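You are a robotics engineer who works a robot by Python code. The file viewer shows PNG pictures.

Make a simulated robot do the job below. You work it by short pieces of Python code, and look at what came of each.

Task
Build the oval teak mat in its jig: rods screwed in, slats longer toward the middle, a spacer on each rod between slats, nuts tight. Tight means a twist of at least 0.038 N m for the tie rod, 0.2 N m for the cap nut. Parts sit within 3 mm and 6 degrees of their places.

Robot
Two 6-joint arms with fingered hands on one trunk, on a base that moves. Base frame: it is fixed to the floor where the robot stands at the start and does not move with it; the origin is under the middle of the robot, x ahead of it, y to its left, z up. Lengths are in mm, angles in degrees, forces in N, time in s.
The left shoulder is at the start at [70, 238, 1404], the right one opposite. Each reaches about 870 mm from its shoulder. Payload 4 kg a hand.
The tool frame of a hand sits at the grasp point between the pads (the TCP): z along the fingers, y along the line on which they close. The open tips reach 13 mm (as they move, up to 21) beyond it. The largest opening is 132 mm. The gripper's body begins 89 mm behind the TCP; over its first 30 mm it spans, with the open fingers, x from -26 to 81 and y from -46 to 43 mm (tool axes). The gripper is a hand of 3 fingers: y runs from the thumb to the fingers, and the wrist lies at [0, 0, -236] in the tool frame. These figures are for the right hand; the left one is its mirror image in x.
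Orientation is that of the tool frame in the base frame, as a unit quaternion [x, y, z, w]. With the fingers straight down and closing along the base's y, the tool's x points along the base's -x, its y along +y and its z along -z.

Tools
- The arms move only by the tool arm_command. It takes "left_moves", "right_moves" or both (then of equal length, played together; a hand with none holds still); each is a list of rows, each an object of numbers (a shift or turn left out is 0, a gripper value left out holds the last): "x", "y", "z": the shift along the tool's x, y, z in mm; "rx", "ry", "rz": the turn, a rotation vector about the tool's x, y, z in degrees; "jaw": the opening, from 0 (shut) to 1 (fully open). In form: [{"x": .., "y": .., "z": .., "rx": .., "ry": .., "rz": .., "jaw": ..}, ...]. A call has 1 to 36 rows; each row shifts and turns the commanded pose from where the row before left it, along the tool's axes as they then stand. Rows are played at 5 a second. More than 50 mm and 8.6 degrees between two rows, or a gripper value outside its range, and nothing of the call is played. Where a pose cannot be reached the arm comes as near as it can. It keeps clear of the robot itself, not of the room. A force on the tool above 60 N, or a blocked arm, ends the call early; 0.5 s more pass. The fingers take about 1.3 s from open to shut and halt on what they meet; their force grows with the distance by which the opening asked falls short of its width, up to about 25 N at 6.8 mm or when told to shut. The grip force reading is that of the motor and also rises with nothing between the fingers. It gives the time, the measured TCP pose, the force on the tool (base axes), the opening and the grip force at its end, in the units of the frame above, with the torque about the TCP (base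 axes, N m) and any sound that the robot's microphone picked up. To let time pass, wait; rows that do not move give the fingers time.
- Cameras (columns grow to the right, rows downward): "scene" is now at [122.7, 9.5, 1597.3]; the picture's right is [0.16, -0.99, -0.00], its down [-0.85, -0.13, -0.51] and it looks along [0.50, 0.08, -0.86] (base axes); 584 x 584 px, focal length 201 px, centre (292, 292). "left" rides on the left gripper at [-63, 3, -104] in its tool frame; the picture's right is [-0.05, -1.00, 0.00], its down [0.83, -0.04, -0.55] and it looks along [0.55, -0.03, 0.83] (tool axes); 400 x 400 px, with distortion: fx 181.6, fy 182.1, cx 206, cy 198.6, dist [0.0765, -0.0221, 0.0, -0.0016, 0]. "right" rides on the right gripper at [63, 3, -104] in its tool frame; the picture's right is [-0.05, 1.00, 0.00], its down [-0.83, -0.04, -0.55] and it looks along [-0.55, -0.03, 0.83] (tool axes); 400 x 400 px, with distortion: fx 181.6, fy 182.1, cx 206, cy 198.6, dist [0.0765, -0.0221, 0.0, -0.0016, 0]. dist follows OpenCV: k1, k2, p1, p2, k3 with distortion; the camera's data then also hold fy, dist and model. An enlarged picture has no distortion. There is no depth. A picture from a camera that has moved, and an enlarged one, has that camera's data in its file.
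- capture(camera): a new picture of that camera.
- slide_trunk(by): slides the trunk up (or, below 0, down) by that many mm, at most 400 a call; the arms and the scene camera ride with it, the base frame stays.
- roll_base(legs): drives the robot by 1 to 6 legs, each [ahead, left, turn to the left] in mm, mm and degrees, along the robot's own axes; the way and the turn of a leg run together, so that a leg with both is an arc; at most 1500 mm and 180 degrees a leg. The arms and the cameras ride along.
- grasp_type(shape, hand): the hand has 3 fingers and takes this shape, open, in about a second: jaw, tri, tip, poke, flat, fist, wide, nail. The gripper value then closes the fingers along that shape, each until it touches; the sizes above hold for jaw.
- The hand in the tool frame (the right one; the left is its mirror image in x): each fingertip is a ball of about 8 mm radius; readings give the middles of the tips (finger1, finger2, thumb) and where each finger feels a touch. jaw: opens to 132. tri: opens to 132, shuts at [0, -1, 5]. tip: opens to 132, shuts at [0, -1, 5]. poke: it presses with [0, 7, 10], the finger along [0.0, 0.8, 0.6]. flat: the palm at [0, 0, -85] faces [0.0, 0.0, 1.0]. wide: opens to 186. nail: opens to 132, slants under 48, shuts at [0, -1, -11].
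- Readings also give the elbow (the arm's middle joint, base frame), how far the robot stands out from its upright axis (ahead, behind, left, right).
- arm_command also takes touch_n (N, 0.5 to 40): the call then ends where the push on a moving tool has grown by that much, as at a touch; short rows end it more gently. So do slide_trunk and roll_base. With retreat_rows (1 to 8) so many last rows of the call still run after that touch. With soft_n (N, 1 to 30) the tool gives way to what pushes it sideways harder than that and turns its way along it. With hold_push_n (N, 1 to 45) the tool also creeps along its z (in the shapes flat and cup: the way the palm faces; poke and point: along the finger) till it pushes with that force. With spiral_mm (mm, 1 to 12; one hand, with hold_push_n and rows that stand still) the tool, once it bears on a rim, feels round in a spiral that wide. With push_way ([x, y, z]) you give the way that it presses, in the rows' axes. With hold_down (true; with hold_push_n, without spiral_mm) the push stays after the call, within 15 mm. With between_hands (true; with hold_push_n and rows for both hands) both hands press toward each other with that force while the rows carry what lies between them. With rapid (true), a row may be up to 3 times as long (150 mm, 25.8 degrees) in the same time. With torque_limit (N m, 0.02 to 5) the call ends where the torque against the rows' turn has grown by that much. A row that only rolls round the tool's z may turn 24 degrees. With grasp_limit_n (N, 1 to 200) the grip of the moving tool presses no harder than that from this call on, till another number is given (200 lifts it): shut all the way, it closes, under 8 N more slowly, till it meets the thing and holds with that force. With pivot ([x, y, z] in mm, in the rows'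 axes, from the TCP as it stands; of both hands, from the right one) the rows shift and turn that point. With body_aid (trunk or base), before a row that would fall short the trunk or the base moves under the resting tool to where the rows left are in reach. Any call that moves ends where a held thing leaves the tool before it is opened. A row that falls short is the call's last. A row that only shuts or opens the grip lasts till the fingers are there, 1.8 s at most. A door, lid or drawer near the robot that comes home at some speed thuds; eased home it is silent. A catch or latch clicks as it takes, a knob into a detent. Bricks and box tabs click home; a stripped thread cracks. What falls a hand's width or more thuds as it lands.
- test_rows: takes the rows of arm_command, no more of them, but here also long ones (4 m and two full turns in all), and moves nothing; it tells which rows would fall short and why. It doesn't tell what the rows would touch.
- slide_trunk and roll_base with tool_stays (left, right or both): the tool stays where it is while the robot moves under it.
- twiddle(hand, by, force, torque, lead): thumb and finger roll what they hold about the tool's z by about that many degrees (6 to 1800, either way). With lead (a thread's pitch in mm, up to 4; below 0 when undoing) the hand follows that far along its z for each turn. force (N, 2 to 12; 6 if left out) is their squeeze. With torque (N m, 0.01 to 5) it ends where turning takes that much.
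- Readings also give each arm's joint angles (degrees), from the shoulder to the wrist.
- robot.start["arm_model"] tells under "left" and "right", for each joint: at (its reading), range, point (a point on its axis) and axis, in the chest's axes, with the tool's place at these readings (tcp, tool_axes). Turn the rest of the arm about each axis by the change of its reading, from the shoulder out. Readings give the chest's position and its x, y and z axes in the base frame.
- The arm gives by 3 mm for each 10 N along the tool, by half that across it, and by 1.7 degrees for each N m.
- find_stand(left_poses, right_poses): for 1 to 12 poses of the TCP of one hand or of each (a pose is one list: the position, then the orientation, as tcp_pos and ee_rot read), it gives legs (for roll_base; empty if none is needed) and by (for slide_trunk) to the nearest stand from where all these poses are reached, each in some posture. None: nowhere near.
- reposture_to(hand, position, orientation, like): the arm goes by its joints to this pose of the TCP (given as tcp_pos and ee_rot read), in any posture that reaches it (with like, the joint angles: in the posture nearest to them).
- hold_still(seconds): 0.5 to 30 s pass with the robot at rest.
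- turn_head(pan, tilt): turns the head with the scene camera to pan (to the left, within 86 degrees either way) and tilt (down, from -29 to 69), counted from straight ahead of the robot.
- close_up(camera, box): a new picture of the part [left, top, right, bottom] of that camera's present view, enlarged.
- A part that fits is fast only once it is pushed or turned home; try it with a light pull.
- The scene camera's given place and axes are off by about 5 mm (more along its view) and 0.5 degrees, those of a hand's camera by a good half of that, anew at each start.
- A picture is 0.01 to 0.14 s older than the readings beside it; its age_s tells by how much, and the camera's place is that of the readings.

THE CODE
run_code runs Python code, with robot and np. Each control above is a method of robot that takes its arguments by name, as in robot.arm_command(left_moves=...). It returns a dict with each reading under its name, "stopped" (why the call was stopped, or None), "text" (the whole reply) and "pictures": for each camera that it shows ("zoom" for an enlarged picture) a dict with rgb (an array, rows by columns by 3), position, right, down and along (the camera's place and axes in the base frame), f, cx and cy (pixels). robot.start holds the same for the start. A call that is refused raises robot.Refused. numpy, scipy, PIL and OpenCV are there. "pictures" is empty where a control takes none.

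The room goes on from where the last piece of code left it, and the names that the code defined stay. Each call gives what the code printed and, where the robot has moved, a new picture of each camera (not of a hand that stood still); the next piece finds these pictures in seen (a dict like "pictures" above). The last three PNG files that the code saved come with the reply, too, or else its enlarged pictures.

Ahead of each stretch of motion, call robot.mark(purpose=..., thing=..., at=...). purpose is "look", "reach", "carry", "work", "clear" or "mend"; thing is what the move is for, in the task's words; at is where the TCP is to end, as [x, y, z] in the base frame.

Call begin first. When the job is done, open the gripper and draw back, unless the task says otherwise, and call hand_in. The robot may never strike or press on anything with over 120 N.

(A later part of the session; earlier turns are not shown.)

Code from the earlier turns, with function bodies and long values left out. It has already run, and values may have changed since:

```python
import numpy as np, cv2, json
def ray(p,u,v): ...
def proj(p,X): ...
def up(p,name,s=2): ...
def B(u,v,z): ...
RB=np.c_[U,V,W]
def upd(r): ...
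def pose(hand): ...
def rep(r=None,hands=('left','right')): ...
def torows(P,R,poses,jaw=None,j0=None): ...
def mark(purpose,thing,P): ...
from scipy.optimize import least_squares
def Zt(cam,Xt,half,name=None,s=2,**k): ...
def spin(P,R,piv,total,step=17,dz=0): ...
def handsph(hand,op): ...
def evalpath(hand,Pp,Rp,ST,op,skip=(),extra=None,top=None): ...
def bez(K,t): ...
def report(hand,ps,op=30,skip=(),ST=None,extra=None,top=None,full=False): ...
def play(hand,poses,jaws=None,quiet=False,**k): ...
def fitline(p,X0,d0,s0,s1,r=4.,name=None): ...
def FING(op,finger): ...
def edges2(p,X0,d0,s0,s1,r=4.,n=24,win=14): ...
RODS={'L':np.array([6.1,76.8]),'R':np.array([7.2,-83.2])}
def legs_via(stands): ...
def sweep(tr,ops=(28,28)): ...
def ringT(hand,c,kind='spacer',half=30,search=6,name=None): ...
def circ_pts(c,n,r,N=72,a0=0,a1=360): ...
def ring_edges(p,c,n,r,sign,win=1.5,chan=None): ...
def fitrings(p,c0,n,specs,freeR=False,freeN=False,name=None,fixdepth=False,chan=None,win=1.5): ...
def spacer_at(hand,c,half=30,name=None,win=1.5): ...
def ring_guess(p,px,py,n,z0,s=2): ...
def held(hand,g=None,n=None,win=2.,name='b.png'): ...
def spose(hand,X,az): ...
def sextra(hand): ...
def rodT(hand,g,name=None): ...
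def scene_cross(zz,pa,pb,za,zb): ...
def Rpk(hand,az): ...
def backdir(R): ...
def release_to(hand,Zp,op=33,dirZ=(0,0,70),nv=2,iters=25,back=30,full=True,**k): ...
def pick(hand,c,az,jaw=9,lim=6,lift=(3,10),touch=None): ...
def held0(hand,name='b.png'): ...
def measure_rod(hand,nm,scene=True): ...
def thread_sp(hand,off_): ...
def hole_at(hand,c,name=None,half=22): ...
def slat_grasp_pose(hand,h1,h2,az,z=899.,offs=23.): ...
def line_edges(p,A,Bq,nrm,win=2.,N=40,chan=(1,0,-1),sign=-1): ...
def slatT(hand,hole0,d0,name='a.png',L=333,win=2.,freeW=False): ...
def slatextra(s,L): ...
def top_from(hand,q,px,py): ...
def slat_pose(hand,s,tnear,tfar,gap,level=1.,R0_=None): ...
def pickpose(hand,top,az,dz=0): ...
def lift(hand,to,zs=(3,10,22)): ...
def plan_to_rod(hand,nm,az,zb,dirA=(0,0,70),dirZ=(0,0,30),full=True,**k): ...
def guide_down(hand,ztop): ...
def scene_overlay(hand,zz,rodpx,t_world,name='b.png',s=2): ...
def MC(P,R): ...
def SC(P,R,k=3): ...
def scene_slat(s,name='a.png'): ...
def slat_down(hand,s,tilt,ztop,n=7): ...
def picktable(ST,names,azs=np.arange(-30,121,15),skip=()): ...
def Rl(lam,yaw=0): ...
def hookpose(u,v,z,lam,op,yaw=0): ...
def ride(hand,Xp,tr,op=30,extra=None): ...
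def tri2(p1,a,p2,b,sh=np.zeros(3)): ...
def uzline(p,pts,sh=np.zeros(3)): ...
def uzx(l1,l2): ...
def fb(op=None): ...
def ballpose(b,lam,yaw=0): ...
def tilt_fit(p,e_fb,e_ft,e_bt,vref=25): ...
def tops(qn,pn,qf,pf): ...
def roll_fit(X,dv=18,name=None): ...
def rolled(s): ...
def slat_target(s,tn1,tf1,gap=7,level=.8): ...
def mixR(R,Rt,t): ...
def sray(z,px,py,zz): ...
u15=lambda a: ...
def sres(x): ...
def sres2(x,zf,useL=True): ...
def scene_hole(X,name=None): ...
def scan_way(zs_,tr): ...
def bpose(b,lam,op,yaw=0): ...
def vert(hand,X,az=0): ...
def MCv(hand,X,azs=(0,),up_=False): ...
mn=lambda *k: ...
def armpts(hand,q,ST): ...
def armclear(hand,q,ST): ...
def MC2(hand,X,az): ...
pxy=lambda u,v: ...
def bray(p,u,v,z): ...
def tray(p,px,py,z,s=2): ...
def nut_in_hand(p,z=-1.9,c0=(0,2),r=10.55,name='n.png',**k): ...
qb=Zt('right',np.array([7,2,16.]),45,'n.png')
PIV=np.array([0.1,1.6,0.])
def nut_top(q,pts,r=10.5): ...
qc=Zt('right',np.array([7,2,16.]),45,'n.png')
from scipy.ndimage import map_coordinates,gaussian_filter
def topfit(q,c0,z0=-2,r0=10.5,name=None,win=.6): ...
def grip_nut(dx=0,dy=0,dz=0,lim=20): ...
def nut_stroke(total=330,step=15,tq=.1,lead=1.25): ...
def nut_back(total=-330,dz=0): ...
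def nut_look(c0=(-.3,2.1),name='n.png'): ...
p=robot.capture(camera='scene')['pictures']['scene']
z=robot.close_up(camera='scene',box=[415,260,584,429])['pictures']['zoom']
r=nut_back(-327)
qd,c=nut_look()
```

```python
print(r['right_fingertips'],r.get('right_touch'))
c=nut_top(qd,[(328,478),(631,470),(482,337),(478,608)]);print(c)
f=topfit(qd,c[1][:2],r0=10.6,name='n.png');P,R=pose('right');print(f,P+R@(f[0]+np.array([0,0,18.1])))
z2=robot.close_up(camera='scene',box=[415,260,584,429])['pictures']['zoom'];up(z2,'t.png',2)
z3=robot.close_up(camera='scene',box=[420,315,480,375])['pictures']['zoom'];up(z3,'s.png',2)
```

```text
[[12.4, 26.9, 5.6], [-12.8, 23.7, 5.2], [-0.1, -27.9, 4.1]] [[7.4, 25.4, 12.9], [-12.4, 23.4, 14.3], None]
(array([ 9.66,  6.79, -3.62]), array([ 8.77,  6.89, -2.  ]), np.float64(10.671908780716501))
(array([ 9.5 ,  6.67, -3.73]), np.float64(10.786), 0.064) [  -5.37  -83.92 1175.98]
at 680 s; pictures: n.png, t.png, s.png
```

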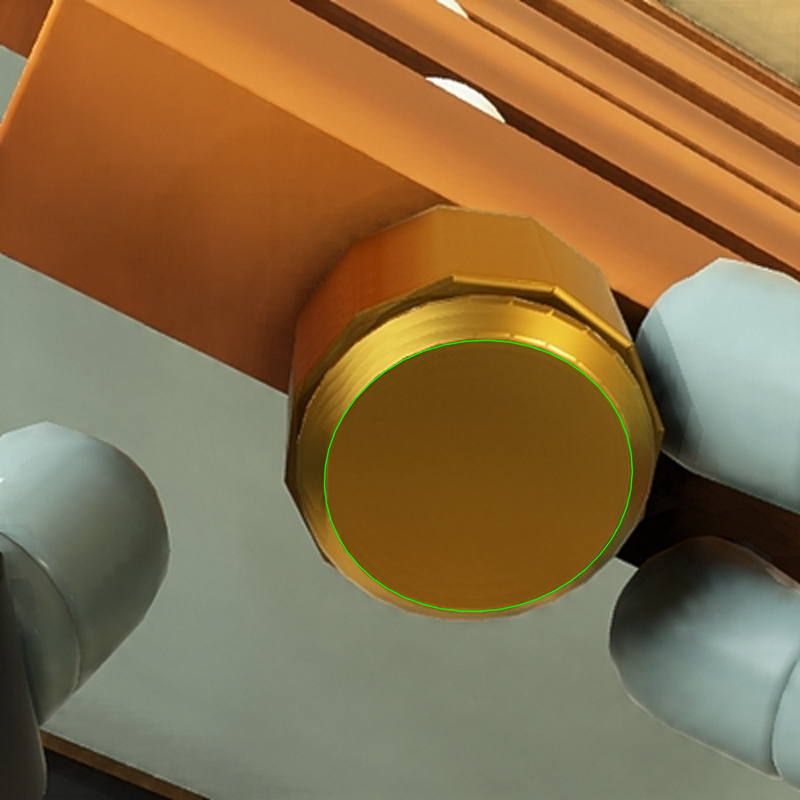

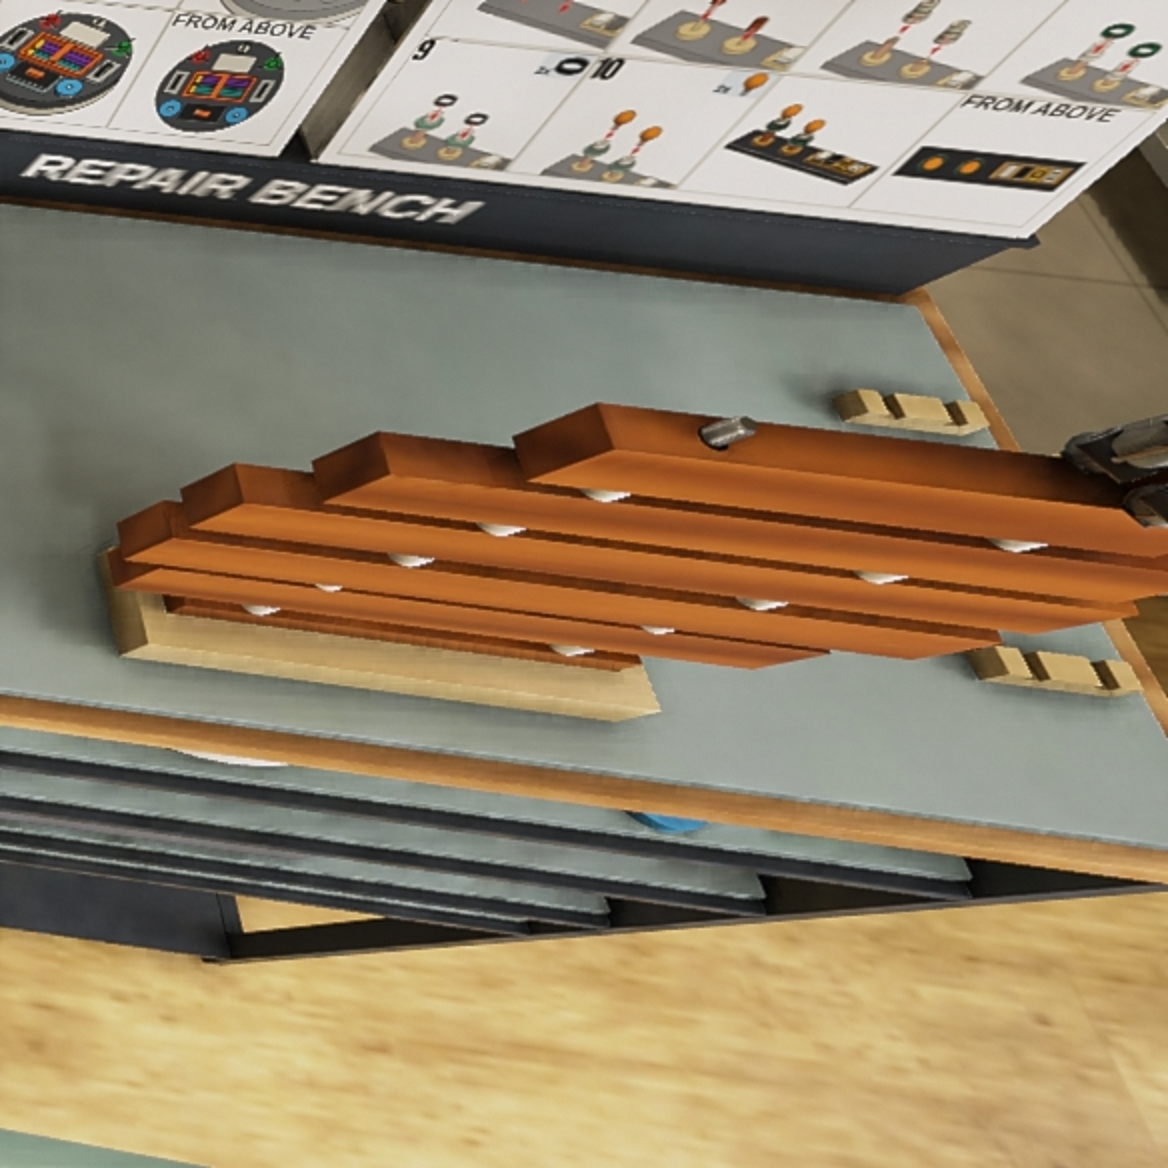

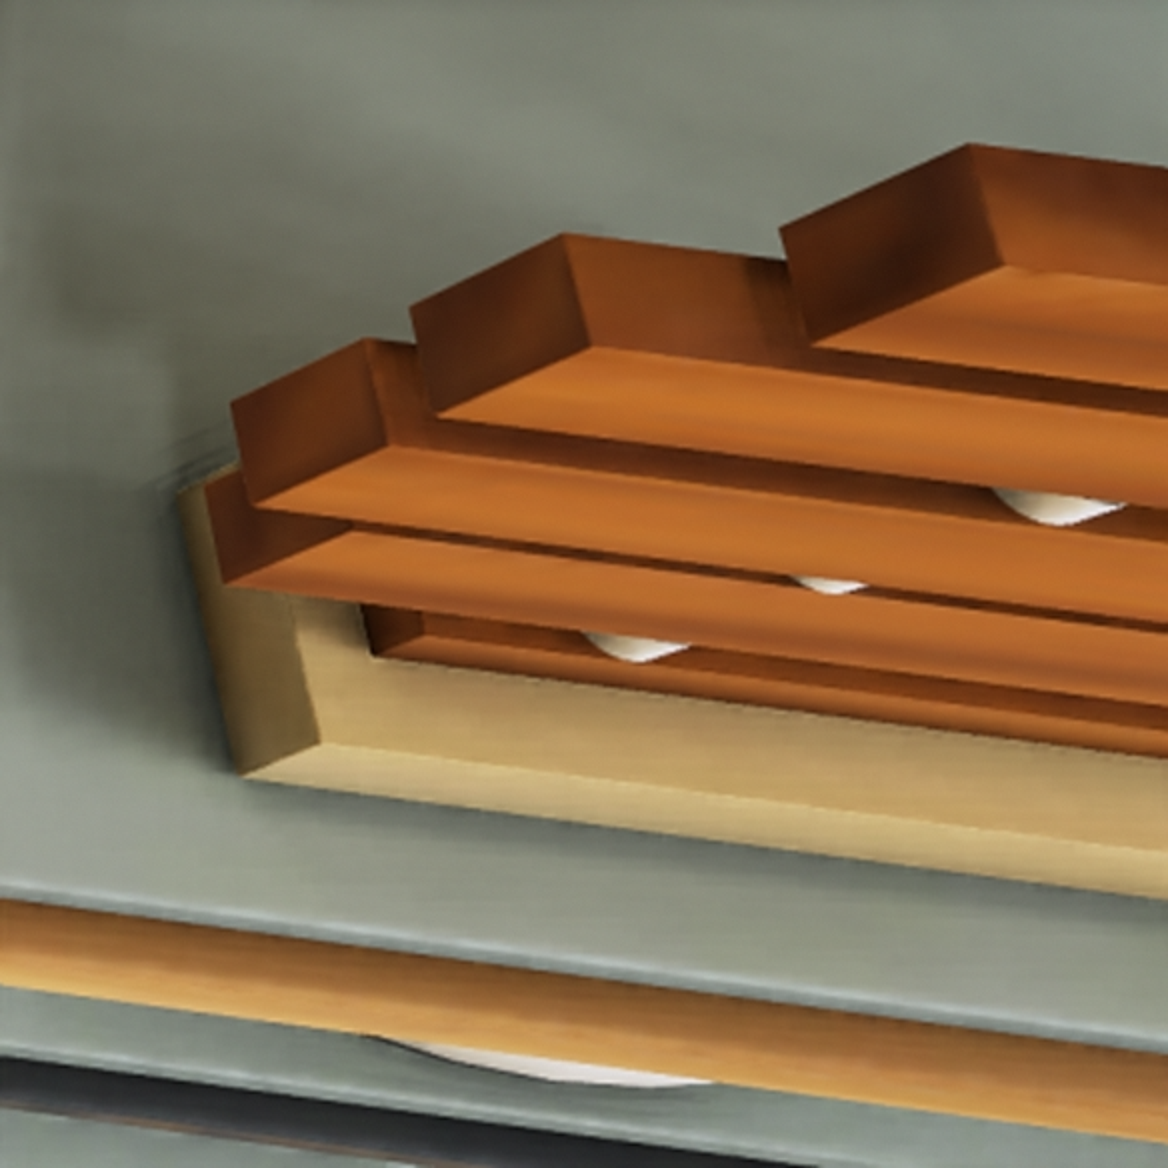

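```python
mark('mend','cap nut',(6.3,-84.6,1193))
r=robot.arm_command(right_moves=[{'z':-.5}]*6+[{}]*3);rep(r,('right',));print(r['right_fingertips'],r.get('right_touch'))
qe=Zt('right',np.array([7,2,16.]),45,'n.png')
z2=robot.close_up(camera='scene',box=[415,260,584,429])['pictures']['zoom'];up(z2,'t.png',2)
```

```text
stopped: None | t 682.0
right joints allow a turn about the tool's z of: [330.0, 0.0] stops so far: 1
right P [   6.9   -83.57 1192.5 ] z [-0. -0. -1.] x [-0.85 -0.53  0.  ] F [0.45 0.04 0.  ] M [-0.01  0.01 -0.03] open 35.0 grip 0.1 q [46.7, 57.2, 0.0, 40.5, 35.9, -101.0, -163.7]
stand [-423.76  653.58   -1.29 1491.6 ]
[[12.0, 25.8, 4.7], [-12.1, 26.3, 5.0], [-0.1, -27.9, 4.1]] None
at 682 s; pictures: scene, n.png, t.png
```

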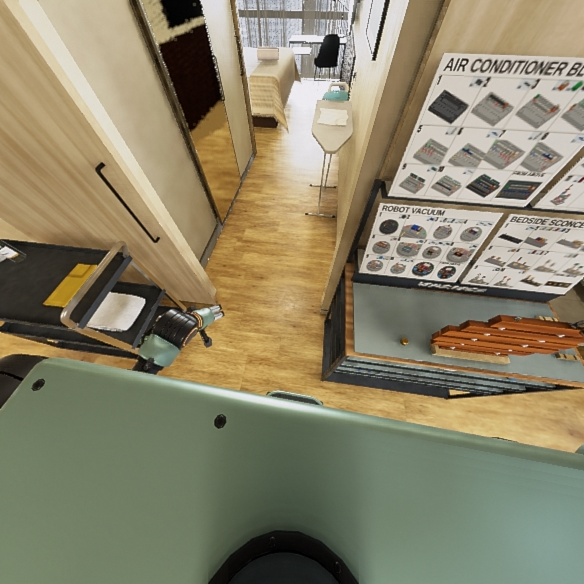

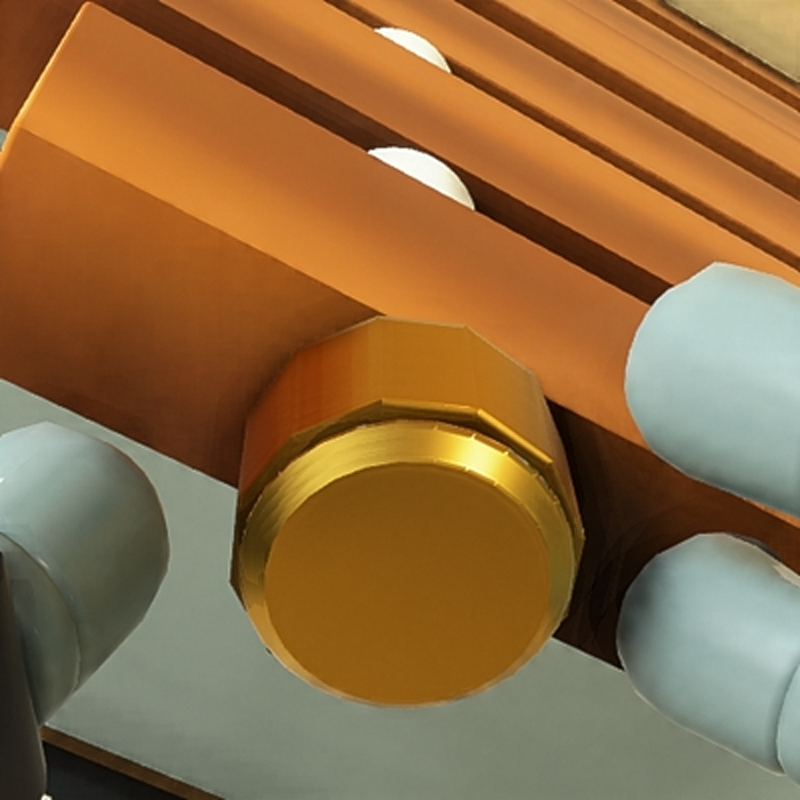

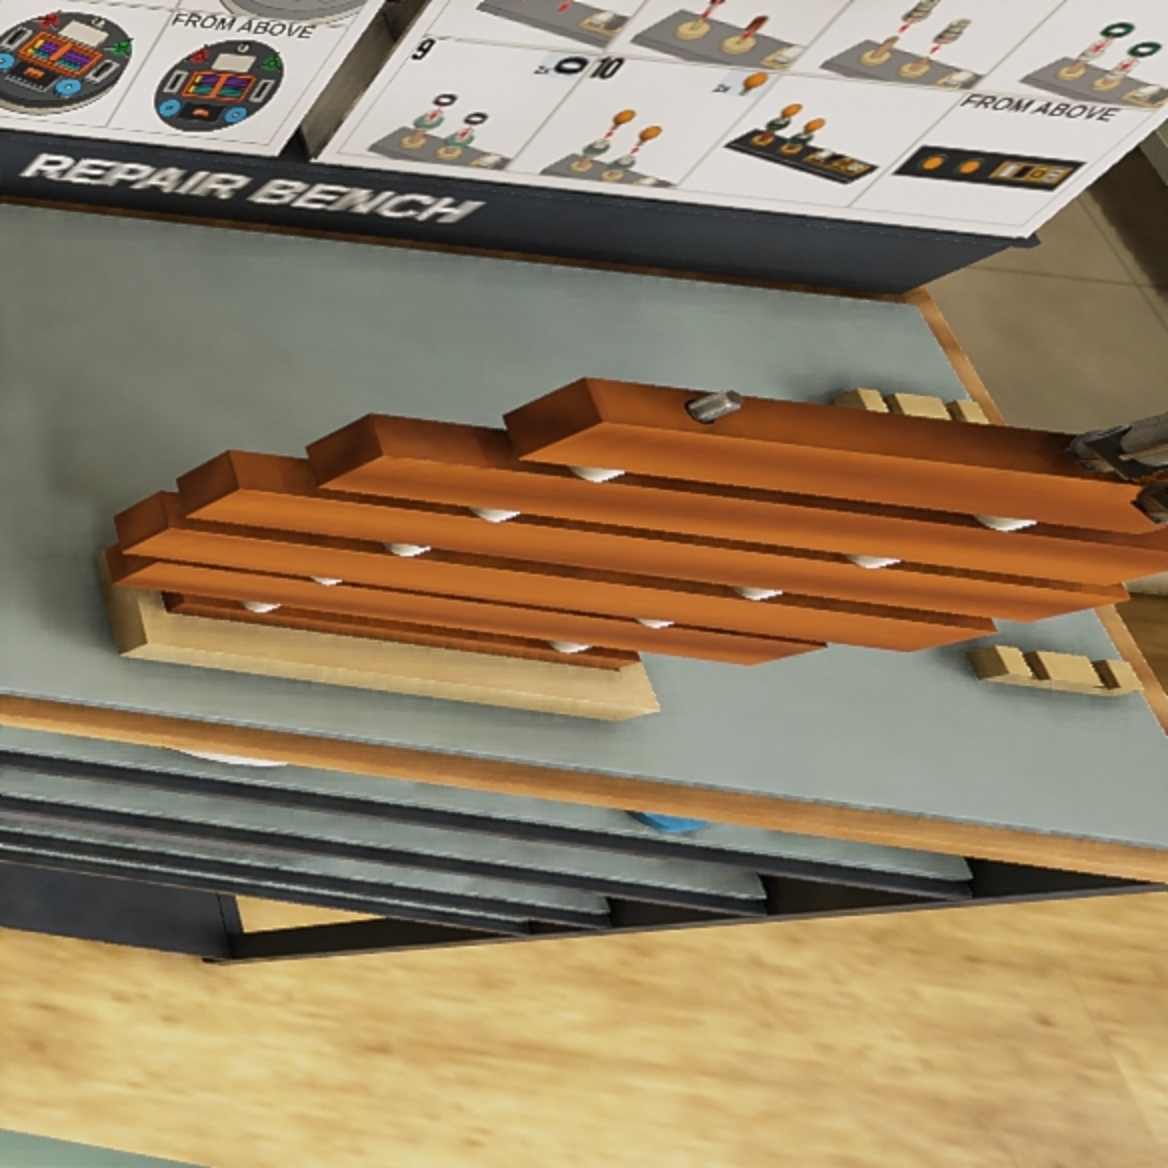

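```python
def line_fit(q,a,b,w=5,n=60):
    im=np.log(gaussian_filter(q['rgb'].astype(float),(.8,.8,0))+20);a=(np.array(a)+.5)/2-.5;b=(np.array(b)+.5)/2-.5
    for ww in (w,2):
        d=(b-a)/np.linalg.norm(b-a);nn=np.array([-d[1],d[0]]);t=np.linspace(0,1,n);s=np.linspace(-ww,ww,81);X=(a+t[:,None]*(b-a))[:,None]+s[None,:,None]*nn
        I=np.stack([map_coordinates(im[...,k],[X[...,1],X[...,0]],order=3,mode='nearest') for k in range(3)],-1);g=np.linalg.norm(np.gradient(I,axis=1),axis=2);o=s[g[:,3:-3].argmax(1)+3]
        f=least_squares(lambda x:x[0]+x[1]*t-o,[np.median(o),0],loss='cauchy',f_scale=.2);a,b=a+nn*f.x[0],b+nn*(f.x[0]+f.x[1])
    return a,b,np.median(np.abs(f.fun))
def slat_z(q,e1,e2,wd=20,z0=16):
    L=[];er=[]
    for e in (e1,e2):
        a,b,r_=line_fit(q,*e);er.append(round(r_,2));L.append([o+d*(z0-o[2])/d[2] for o,d in (ray(q,*a),ray(q,*b))])
    (a,b),(c,d)=L;u=(b-a)/np.linalg.norm(b-a);n=np.cross(u,[0,0,1.]);w=[abs((c-a)@n),abs((d-a)@n)];o=q['position'][2]
    return np.round([o+(z0-o)*wd/x for x in w],2),er
print('hover',slat_z(qb,((300,12),(780,268)),((10,118),(350,292))),'rod top 26.4')
print('after 2',slat_z(qc,((40,125),(330,287)),((10,377),(220,485))),topfit(qc,(-.7,2.1),r0=10.6))
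print('now',slat_z(qe,((40,140),(340,293)),((10,382),(220,478))),topfit(qe,(0,1.7),r0=10.6,name='n.png'))
```

```text
hover (array([42.79, 42.85]), [np.float64(0.06), np.float64(0.01)]) rod top 26.4
after 2 (array([18.06, 18.24]), [np.float64(0.05), np.float64(0.04)]) (array([ 0.41,  2.03, -3.77]), np.float64(10.791), 0.045)
now (array([20.38, 20.51]), [np.float64(0.05), np.float64(0.05)]) (array([-0.94,  1.58, -0.55]), np.float64(10.449), 0.043)
at 682 s; pictures: n.png
```

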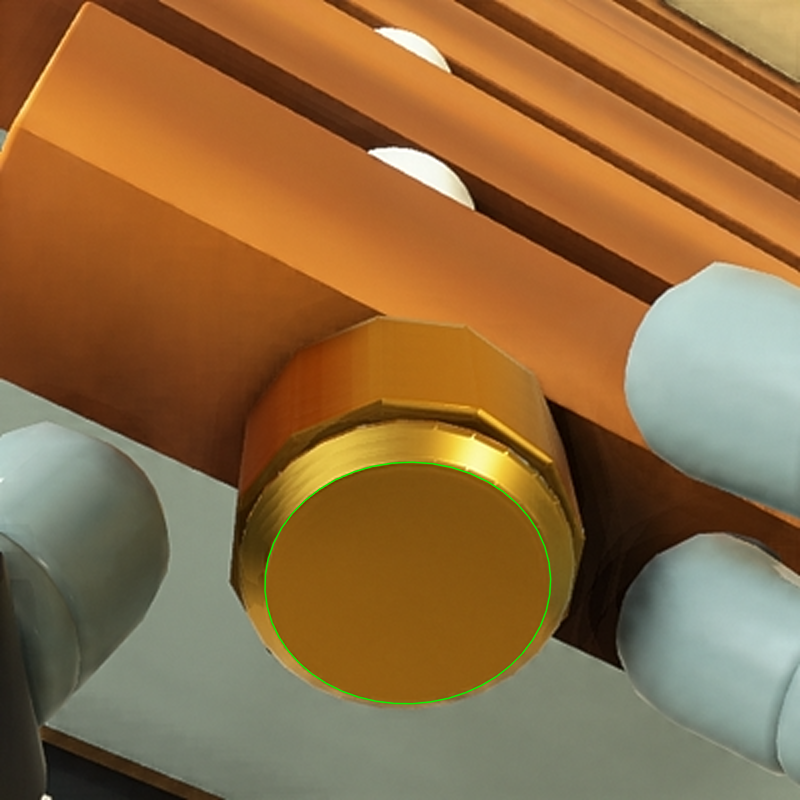

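```python
mark('work','cap nut',(6.9,-83.6,1191.5))
def grip_nut(dx=0,dy=0,dz=0,rz=0,lim=20):
    r=robot.arm_command(right_moves=[{'x':dx,'y':dy,'z':dz,'rz':rz,'jaw':30/132},{'jaw':0}],grasp_limit_n=lim);upd(r);print(r['right_grasp_force'],r.get('right_touch'),r['right_fingertips'])
    if r['right_grasp_force']<.55*lim or any(t is None for t in (r.get('right_touch') or [None])):
        r=robot.arm_command(right_moves=[{'jaw':0}],grasp_limit_n=lim+1);upd(r);print(r['right_grasp_force'],r.get('right_touch'),r['right_fingertips'])
    print('P',pose('right')[0],'F',RB.T@np.array(r['right_force']))
    return r
grip_nut(-.5,-.3,.5,7)
qf=Zt('right',np.array([7,2,16.]),45,'a.png')
r=nut_stroke(323,step=13,tq=.1,lead=.8)
qd,c=nut_look()
```

```text
19.7 [[7.0, 12.6, 4.3], [-8.2, 11.1, 4.7], [1.1, -10.6, 4.1]] [[11.7, 15.4, 4.8], [-12.2, 15.2, 4.8], [-0.1, -16.9, 3.6]]
P [   8.06  -84.46 1192.2 ] F [-0.43 -0.8   0.4 ]
stopped: None | t 690.4
right joints allow a turn about the tool's z of: [0.0, -330.0] stops so far: 1
right P [   8.41  -83.84 1190.3 ] z [-0.  0. -1.] x [-0.47 -0.88  0.  ] F [ 0.47 -0.72 -0.6 ] M [-0.04 -0.   -0.01] open 17.1 grip 20.1 q [45.9, 57.3, 0.0, 41.4, 36.7, -101.1, 166.6]
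stand [-423.79  653.49   -1.29 1490.6 ]
[[11.7, 15.4, 4.8], [-12.2, 15.2, 4.8], [-0.1, -15.9, 3.5]] [[8.3, 13.1, 4.7], [-8.5, 11.0, 5.6], [0.4, -11.2, 4.9]]
top (array([-0.19,  2.79, -1.71]), np.float64(10.57), 0.02) nut bottom [   5.99  -82.35 1173.92]
at 690 s; pictures: scene, right, a.png, n.png
```

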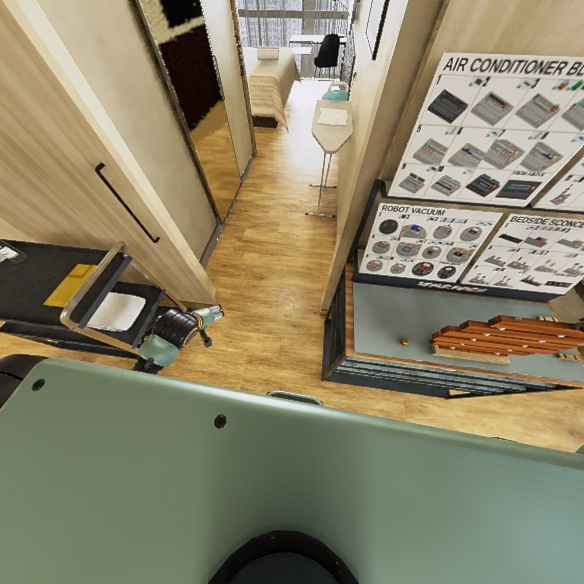

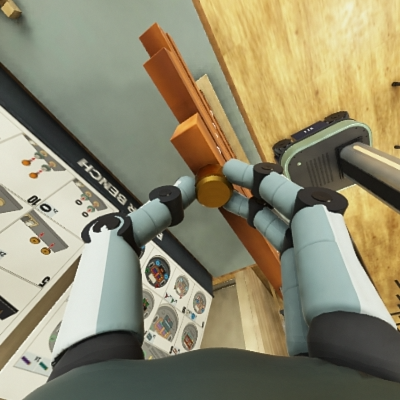

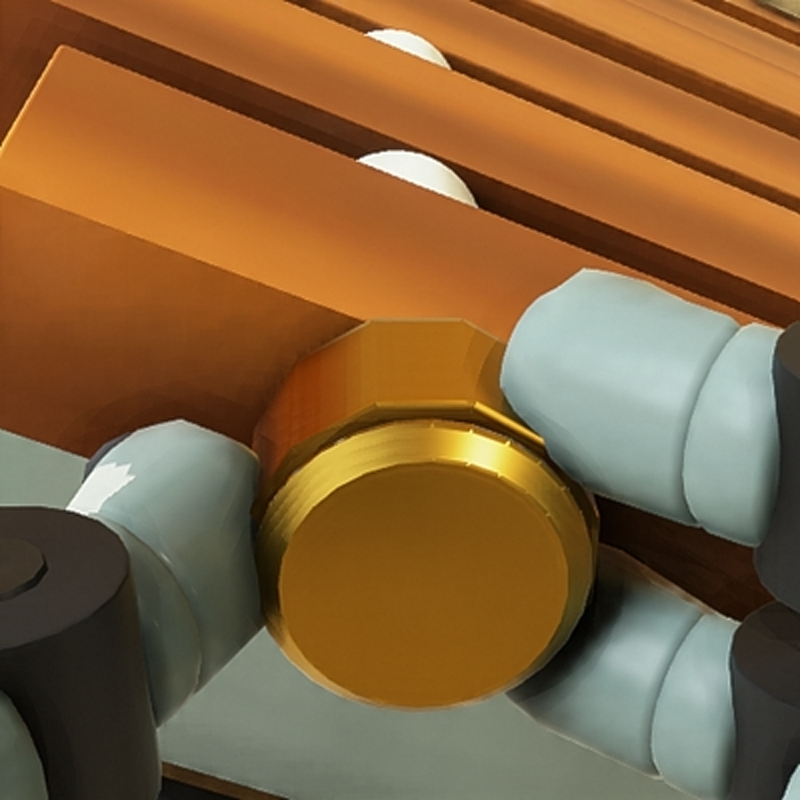

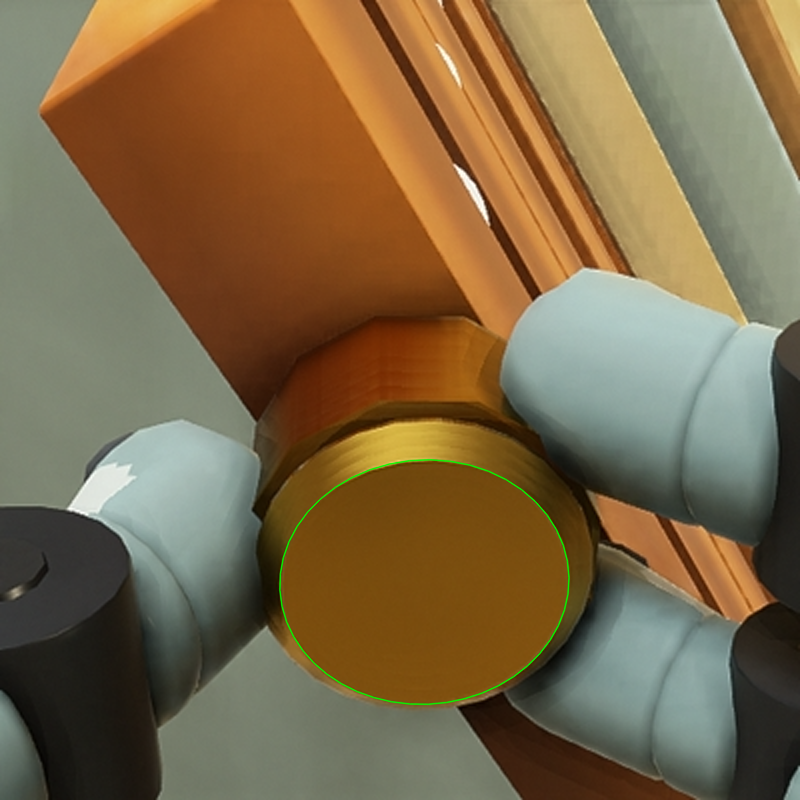

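```python
print('slat',slat_z(qd,((305,15),(465,290)),((55,125),(240,400))),c)
def nut_back(total=-330,dz=-2):
    P,R=pose('right');rows=[{'jaw':34/132}]+torows(P,R,spin(P,R,PIV,total));rows[1]['z']+=dz*.7;rows[2]['z']+=dz*.3
    r=robot.arm_command(right_moves=rows);rep(r,('right',));print(r.get('right_touch'));return r
r=nut_back(-330,-2.2)
qe,c=nut_look()
```

```text
slat (array([17.78, 18.1 ]), [np.float64(0.04), np.float64(0.05)]) [-0.19  2.79 -1.71]
stopped: None | t 696.9
right joints allow a turn about the tool's z of: [330.0, 0.0] stops so far: 1
right P [   8.73  -83.86 1191.8 ] z [-0. -0. -1.] x [-0.85 -0.53  0.  ] F [-1.02  0.41  0.3 ] M [ 0.01  0.01 -0.02] open 33.6 grip 0.0 q [46.8, 57.1, 0.0, 40.7, 35.6, -101.0, -163.9]
stand [-423.76  653.58   -1.29 1491.5 ]
None
top (array([0.6 , 2.04, 0.13]), np.float64(10.38), 0.027) nut bottom [   7.11  -82.52 1173.57]
at 697 s; pictures: scene, right, n.png
```

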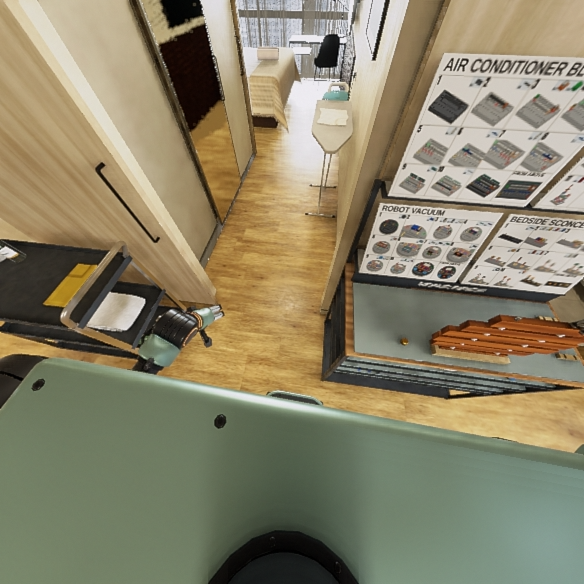

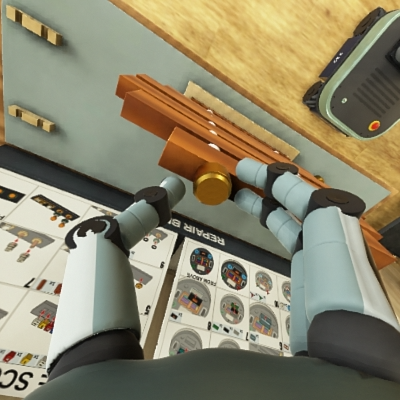

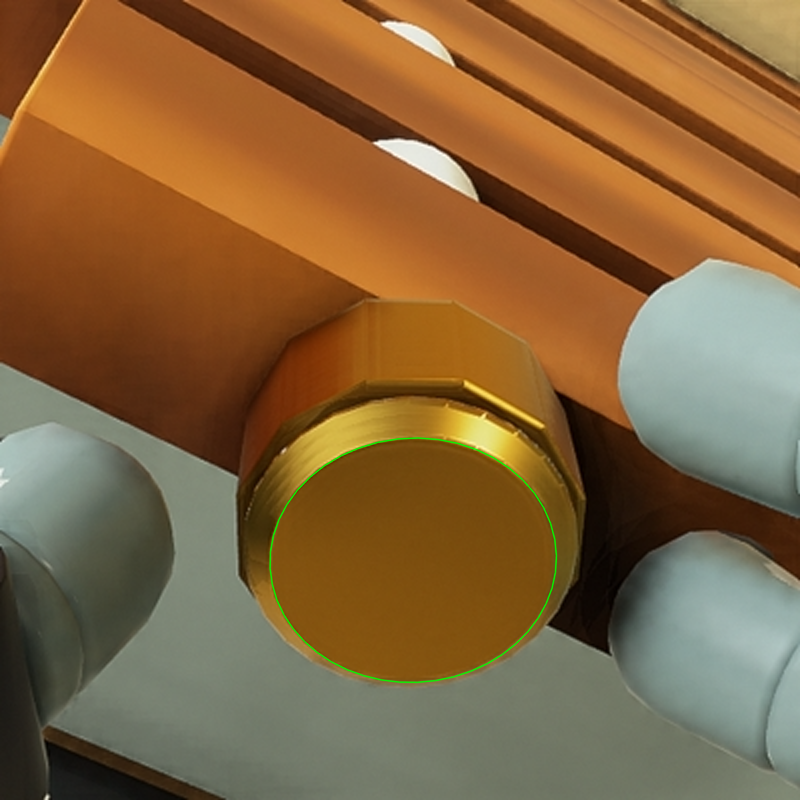

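```python
print('slat',slat_z(qe,((40,122),(330,272)),((10,367),(220,466))),c)
grip_nut(.5,0,1.4,2)
r=nut_stroke(328,step=12,tq=.1,lead=.6)
qd,c=nut_look()
```

```text
slat (array([20.77, 20.86]), [np.float64(0.06), np.float64(0.05)]) [0.6  2.04 0.13]
15.6 [[7.9, 10.7, 5.0], [-7.7, 12.9, 4.6], [-1.9, -11.3, 3.4]] [[12.3, 15.3, 5.2], [-12.1, 15.8, 4.8], [-0.2, -16.8, 3.9]]
P [   8.24  -85.07 1190.9 ] F [-0.78 -0.34 -0.2 ]
stopped: stopped in row 20 (right hand): the torque grew by the amount asked; the commanded pose is now the measured one | t 703.2
right joints allow a turn about the tool's z of: [110.0, -230.0] stops so far: 1 stopped in row 20 (right hand): the torque grew by the amount asked; the commanded pose is now the measured one
right P [   8.4   -81.15 1190.5 ] z [-0.   -0.01 -1.  ] x [ 0.98 -0.18 -0.  ] F [-0.17 -0.15  0.2 ] M [-0.04 -0.02 -0.04] open 18.0 grip 19.3 q [45.1, 57.4, 0.0, 42.4, 37.0, -101.2, 59.7]
stand [-423.79  653.49   -1.29 1491.5 ]
[[11.5, 15.1, 5.0], [-12.1, 15.8, 4.8], [1.0, -16.9, 3.4]] [[8.0, 11.2, 5.3], [-7.9, 12.1, 5.3], [-1.4, -10.6, 3.4]]
top (array([-0.36,  2.78, -0.72]), np.float64(10.466), 0.038) nut bottom [   7.48  -83.91 1173.14]
at 703 s; pictures: scene, right, n.png
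```

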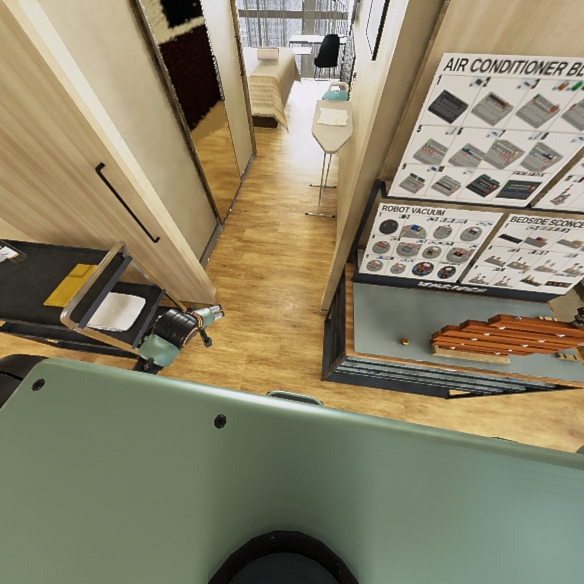

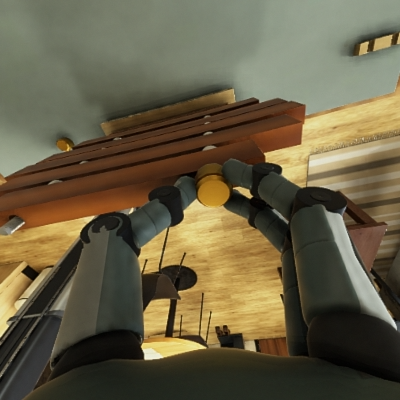

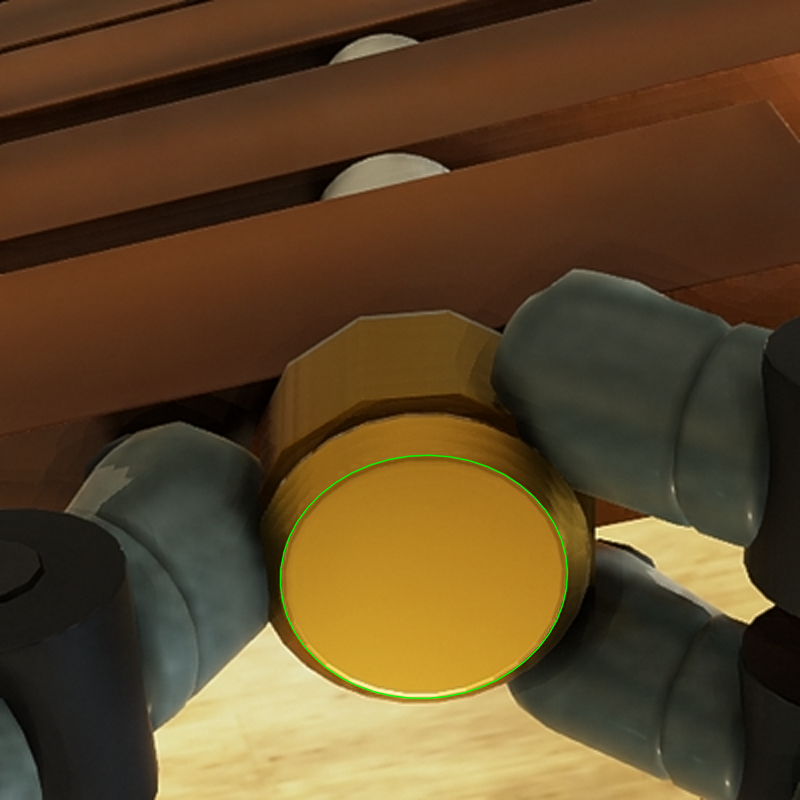

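```python
P,R=pose('right');rows=torows(P,R,spin(P,R,PIV,102,step=3))
print(len(rows))
r=robot.arm_command(right_moves=rows[:36],torque_limit=.28,grasp_limit_n=25);rep(r,('right',));print(r['right_fingertips'],r.get('right_touch'));print(r['text'])
qd,c=nut_look()
```

```text
35
stopped: stopped in row 20 (right hand): the torque grew by the amount asked; the commanded pose is now the measured one | t 709.5
right joints allow a turn about the tool's z of: [50.0, -280.0] stops so far: 1 stopped in row 20 (right hand): the torque grew by the amount asked; the commanded pose is now the measured one
right P [   8.91  -83.4  1190.  ] z [-0.01 -0.   -1.  ] x [ 0.42 -0.91  0.  ] F [ 0.43 -2.43  0.1 ] M [-0.02  0.04  0.22] open 18.1 grip 24.7 q [46.5, 56.9, 0.0, 40.9, 35.6, -101.0, 113.8]
stand [-423.76  653.58   -1.29 1491.2 ]
[[12.1, 14.2, 3.1], [-12.1, 15.8, 4.8], [-0.3, -16.3, 3.1]] [[8.1, 10.4, 4.4], [-8.5, 12.1, 5.1], [-0.5, -10.3, 2.9]]
clock: 709.5
left_tcp_pos: [45.1, 871.1, 1050.1]
left_ee_rot: [0.857, 0.434, 0.272, -0.057]
left_force: [0.4, -1.2, -1.2]
left_moment: [0.0, 0.0, -0.02]
left_opening: 32.2
left_grasp_force: 0.0
left_shape: tip
left_fingertips: [[-12.0, 23.6, 5.9], [11.6, 24.2, 5.3], [0.2, -24.8, 4.2]]
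left_joint angles: [-33.1, 27.6, 0.0, 134.2, 3.1, -71.5, -35.5]
left_elbow: [-371.3, 771.8, 1236.7]
right_tcp_pos: [490.8, -93.5, 1190.0]
right_ee_rot: [0.928, -0.372, -0.001, 0.004]
right_force: [1.3, -2.1, 0.1]
right_moment: [-0.03, 0.03, 0.22]
right_opening: 18.1
right_grasp_force: 24.7
right_shape: jaw
right_fingertips: [[12.1, 14.2, 3.1], [-12.1, 15.8, 4.8], [-0.3, -16.3, 3.1]]
right_touch: [[8.1, 10.4, 4.4], [-8.5, 12.1, 5.1], [-0.5, -10.3, 2.9]]
right_joint angles: [46.5, 56.9, 0.0, 40.9, 35.6, -101.0, 113.8]
right_elbow: [200.0, 33.6, 1396.2]
right joints allow a turn about the tool's z of: [50.0, -280.0]
trunk travel left (down, up): [-937.0, 3.0]
robot x, y, heading: [-183.6, 431.4, 20.4]
stands out: [507.0, 248.0, 456.0, 809.0]
chest position: [-178.1, 431.4, 1491.2]
chest axes: [[0.9377, 0.3473, -0.0015], [-0.3473, 0.9377, 0.0015], [0.0019, -0.0009, 1.0]]
head pan, tilt: [9.0, 59.3]
stops so far: 1
stopped in row 20 (right hand): the torque grew by the amount asked; the commanded pose is now the measured one
top (array([-1.19,  2.93, -1.  ]), np.float64(10.496), 0.043) nut bottom [   5.63  -83.61 1172.92]
at 709 s; pictures: scene, right, n.png
```

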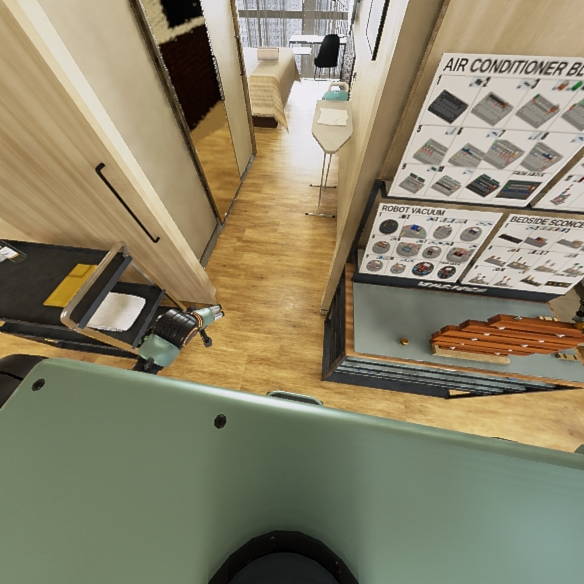

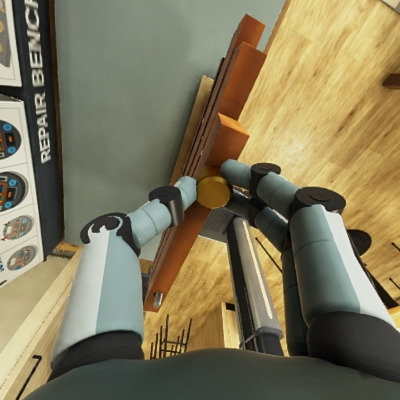

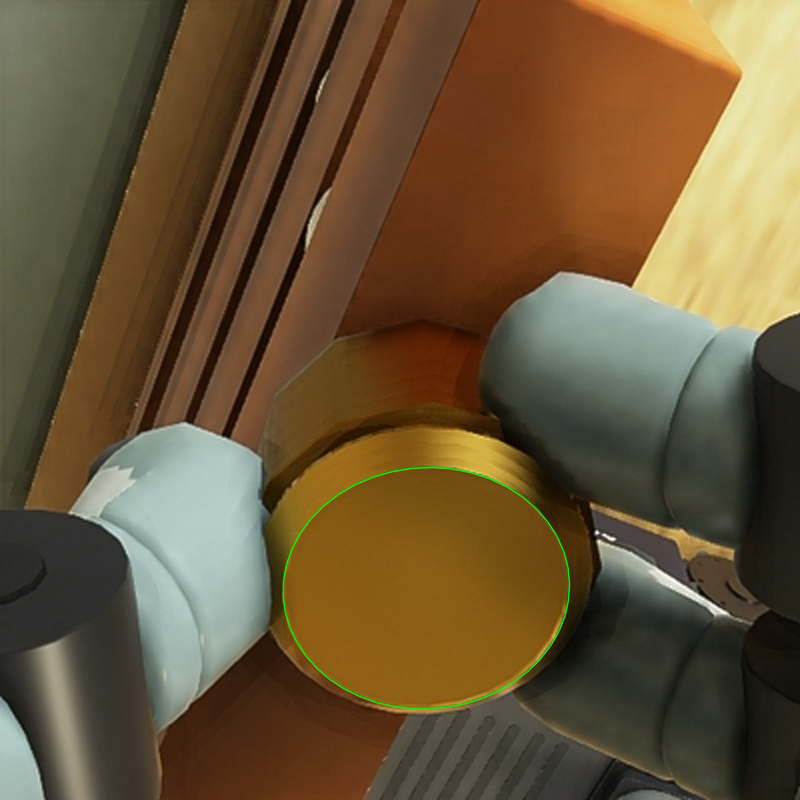

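```python
P,R=pose('right');rows=torows(P,R,spin(P,R,PIV,16,step=1.5))
r=robot.arm_command(right_moves=rows,torque_limit=.1);rep(r,('right',));print(r['right_fingertips'],r.get('right_touch'))
print([robot.capture(camera='right').get('right_moment') for i in range(3)])
qd,c=nut_look()
```

```text
stopped: stopped in row 9 (right hand): the torque grew by the amount asked; the commanded pose is now the measured one | t 712.9
right joints allow a turn about the tool's z of: [40.0, -290.0] stops so far: 1 stopped in row 9 (right hand): the torque grew by the amount asked; the commanded pose is now the measured one
right P [   7.29  -83.4  1190.3 ] z [-0.01 -0.01 -1.  ] x [ 0.25 -0.97  0.01] F [ 0.15 -2.86  0.6 ] M [-0.03  0.03  0.29] open 18.1 grip 25.5 q [45.8, 57.1, 0.0, 41.6, 35.9, -101.0, 124.4]
stand [-423.79  653.49   -1.29 1491.1 ]
[[12.1, 14.2, 3.1], [-12.1, 15.8, 4.8], [-0.3, -16.3, 3.1]] [[8.1, 11.1, 2.9], [-7.6, 11.9, 5.2], [1.4, -10.9, 3.4]]
[None, None, None]
top (array([-1.33,  3.03, -1.08]), np.float64(10.504), 0.045) nut bottom [   3.92  -83.05 1173.3 ]
at 713 s; pictures: scene, right, n.png
```

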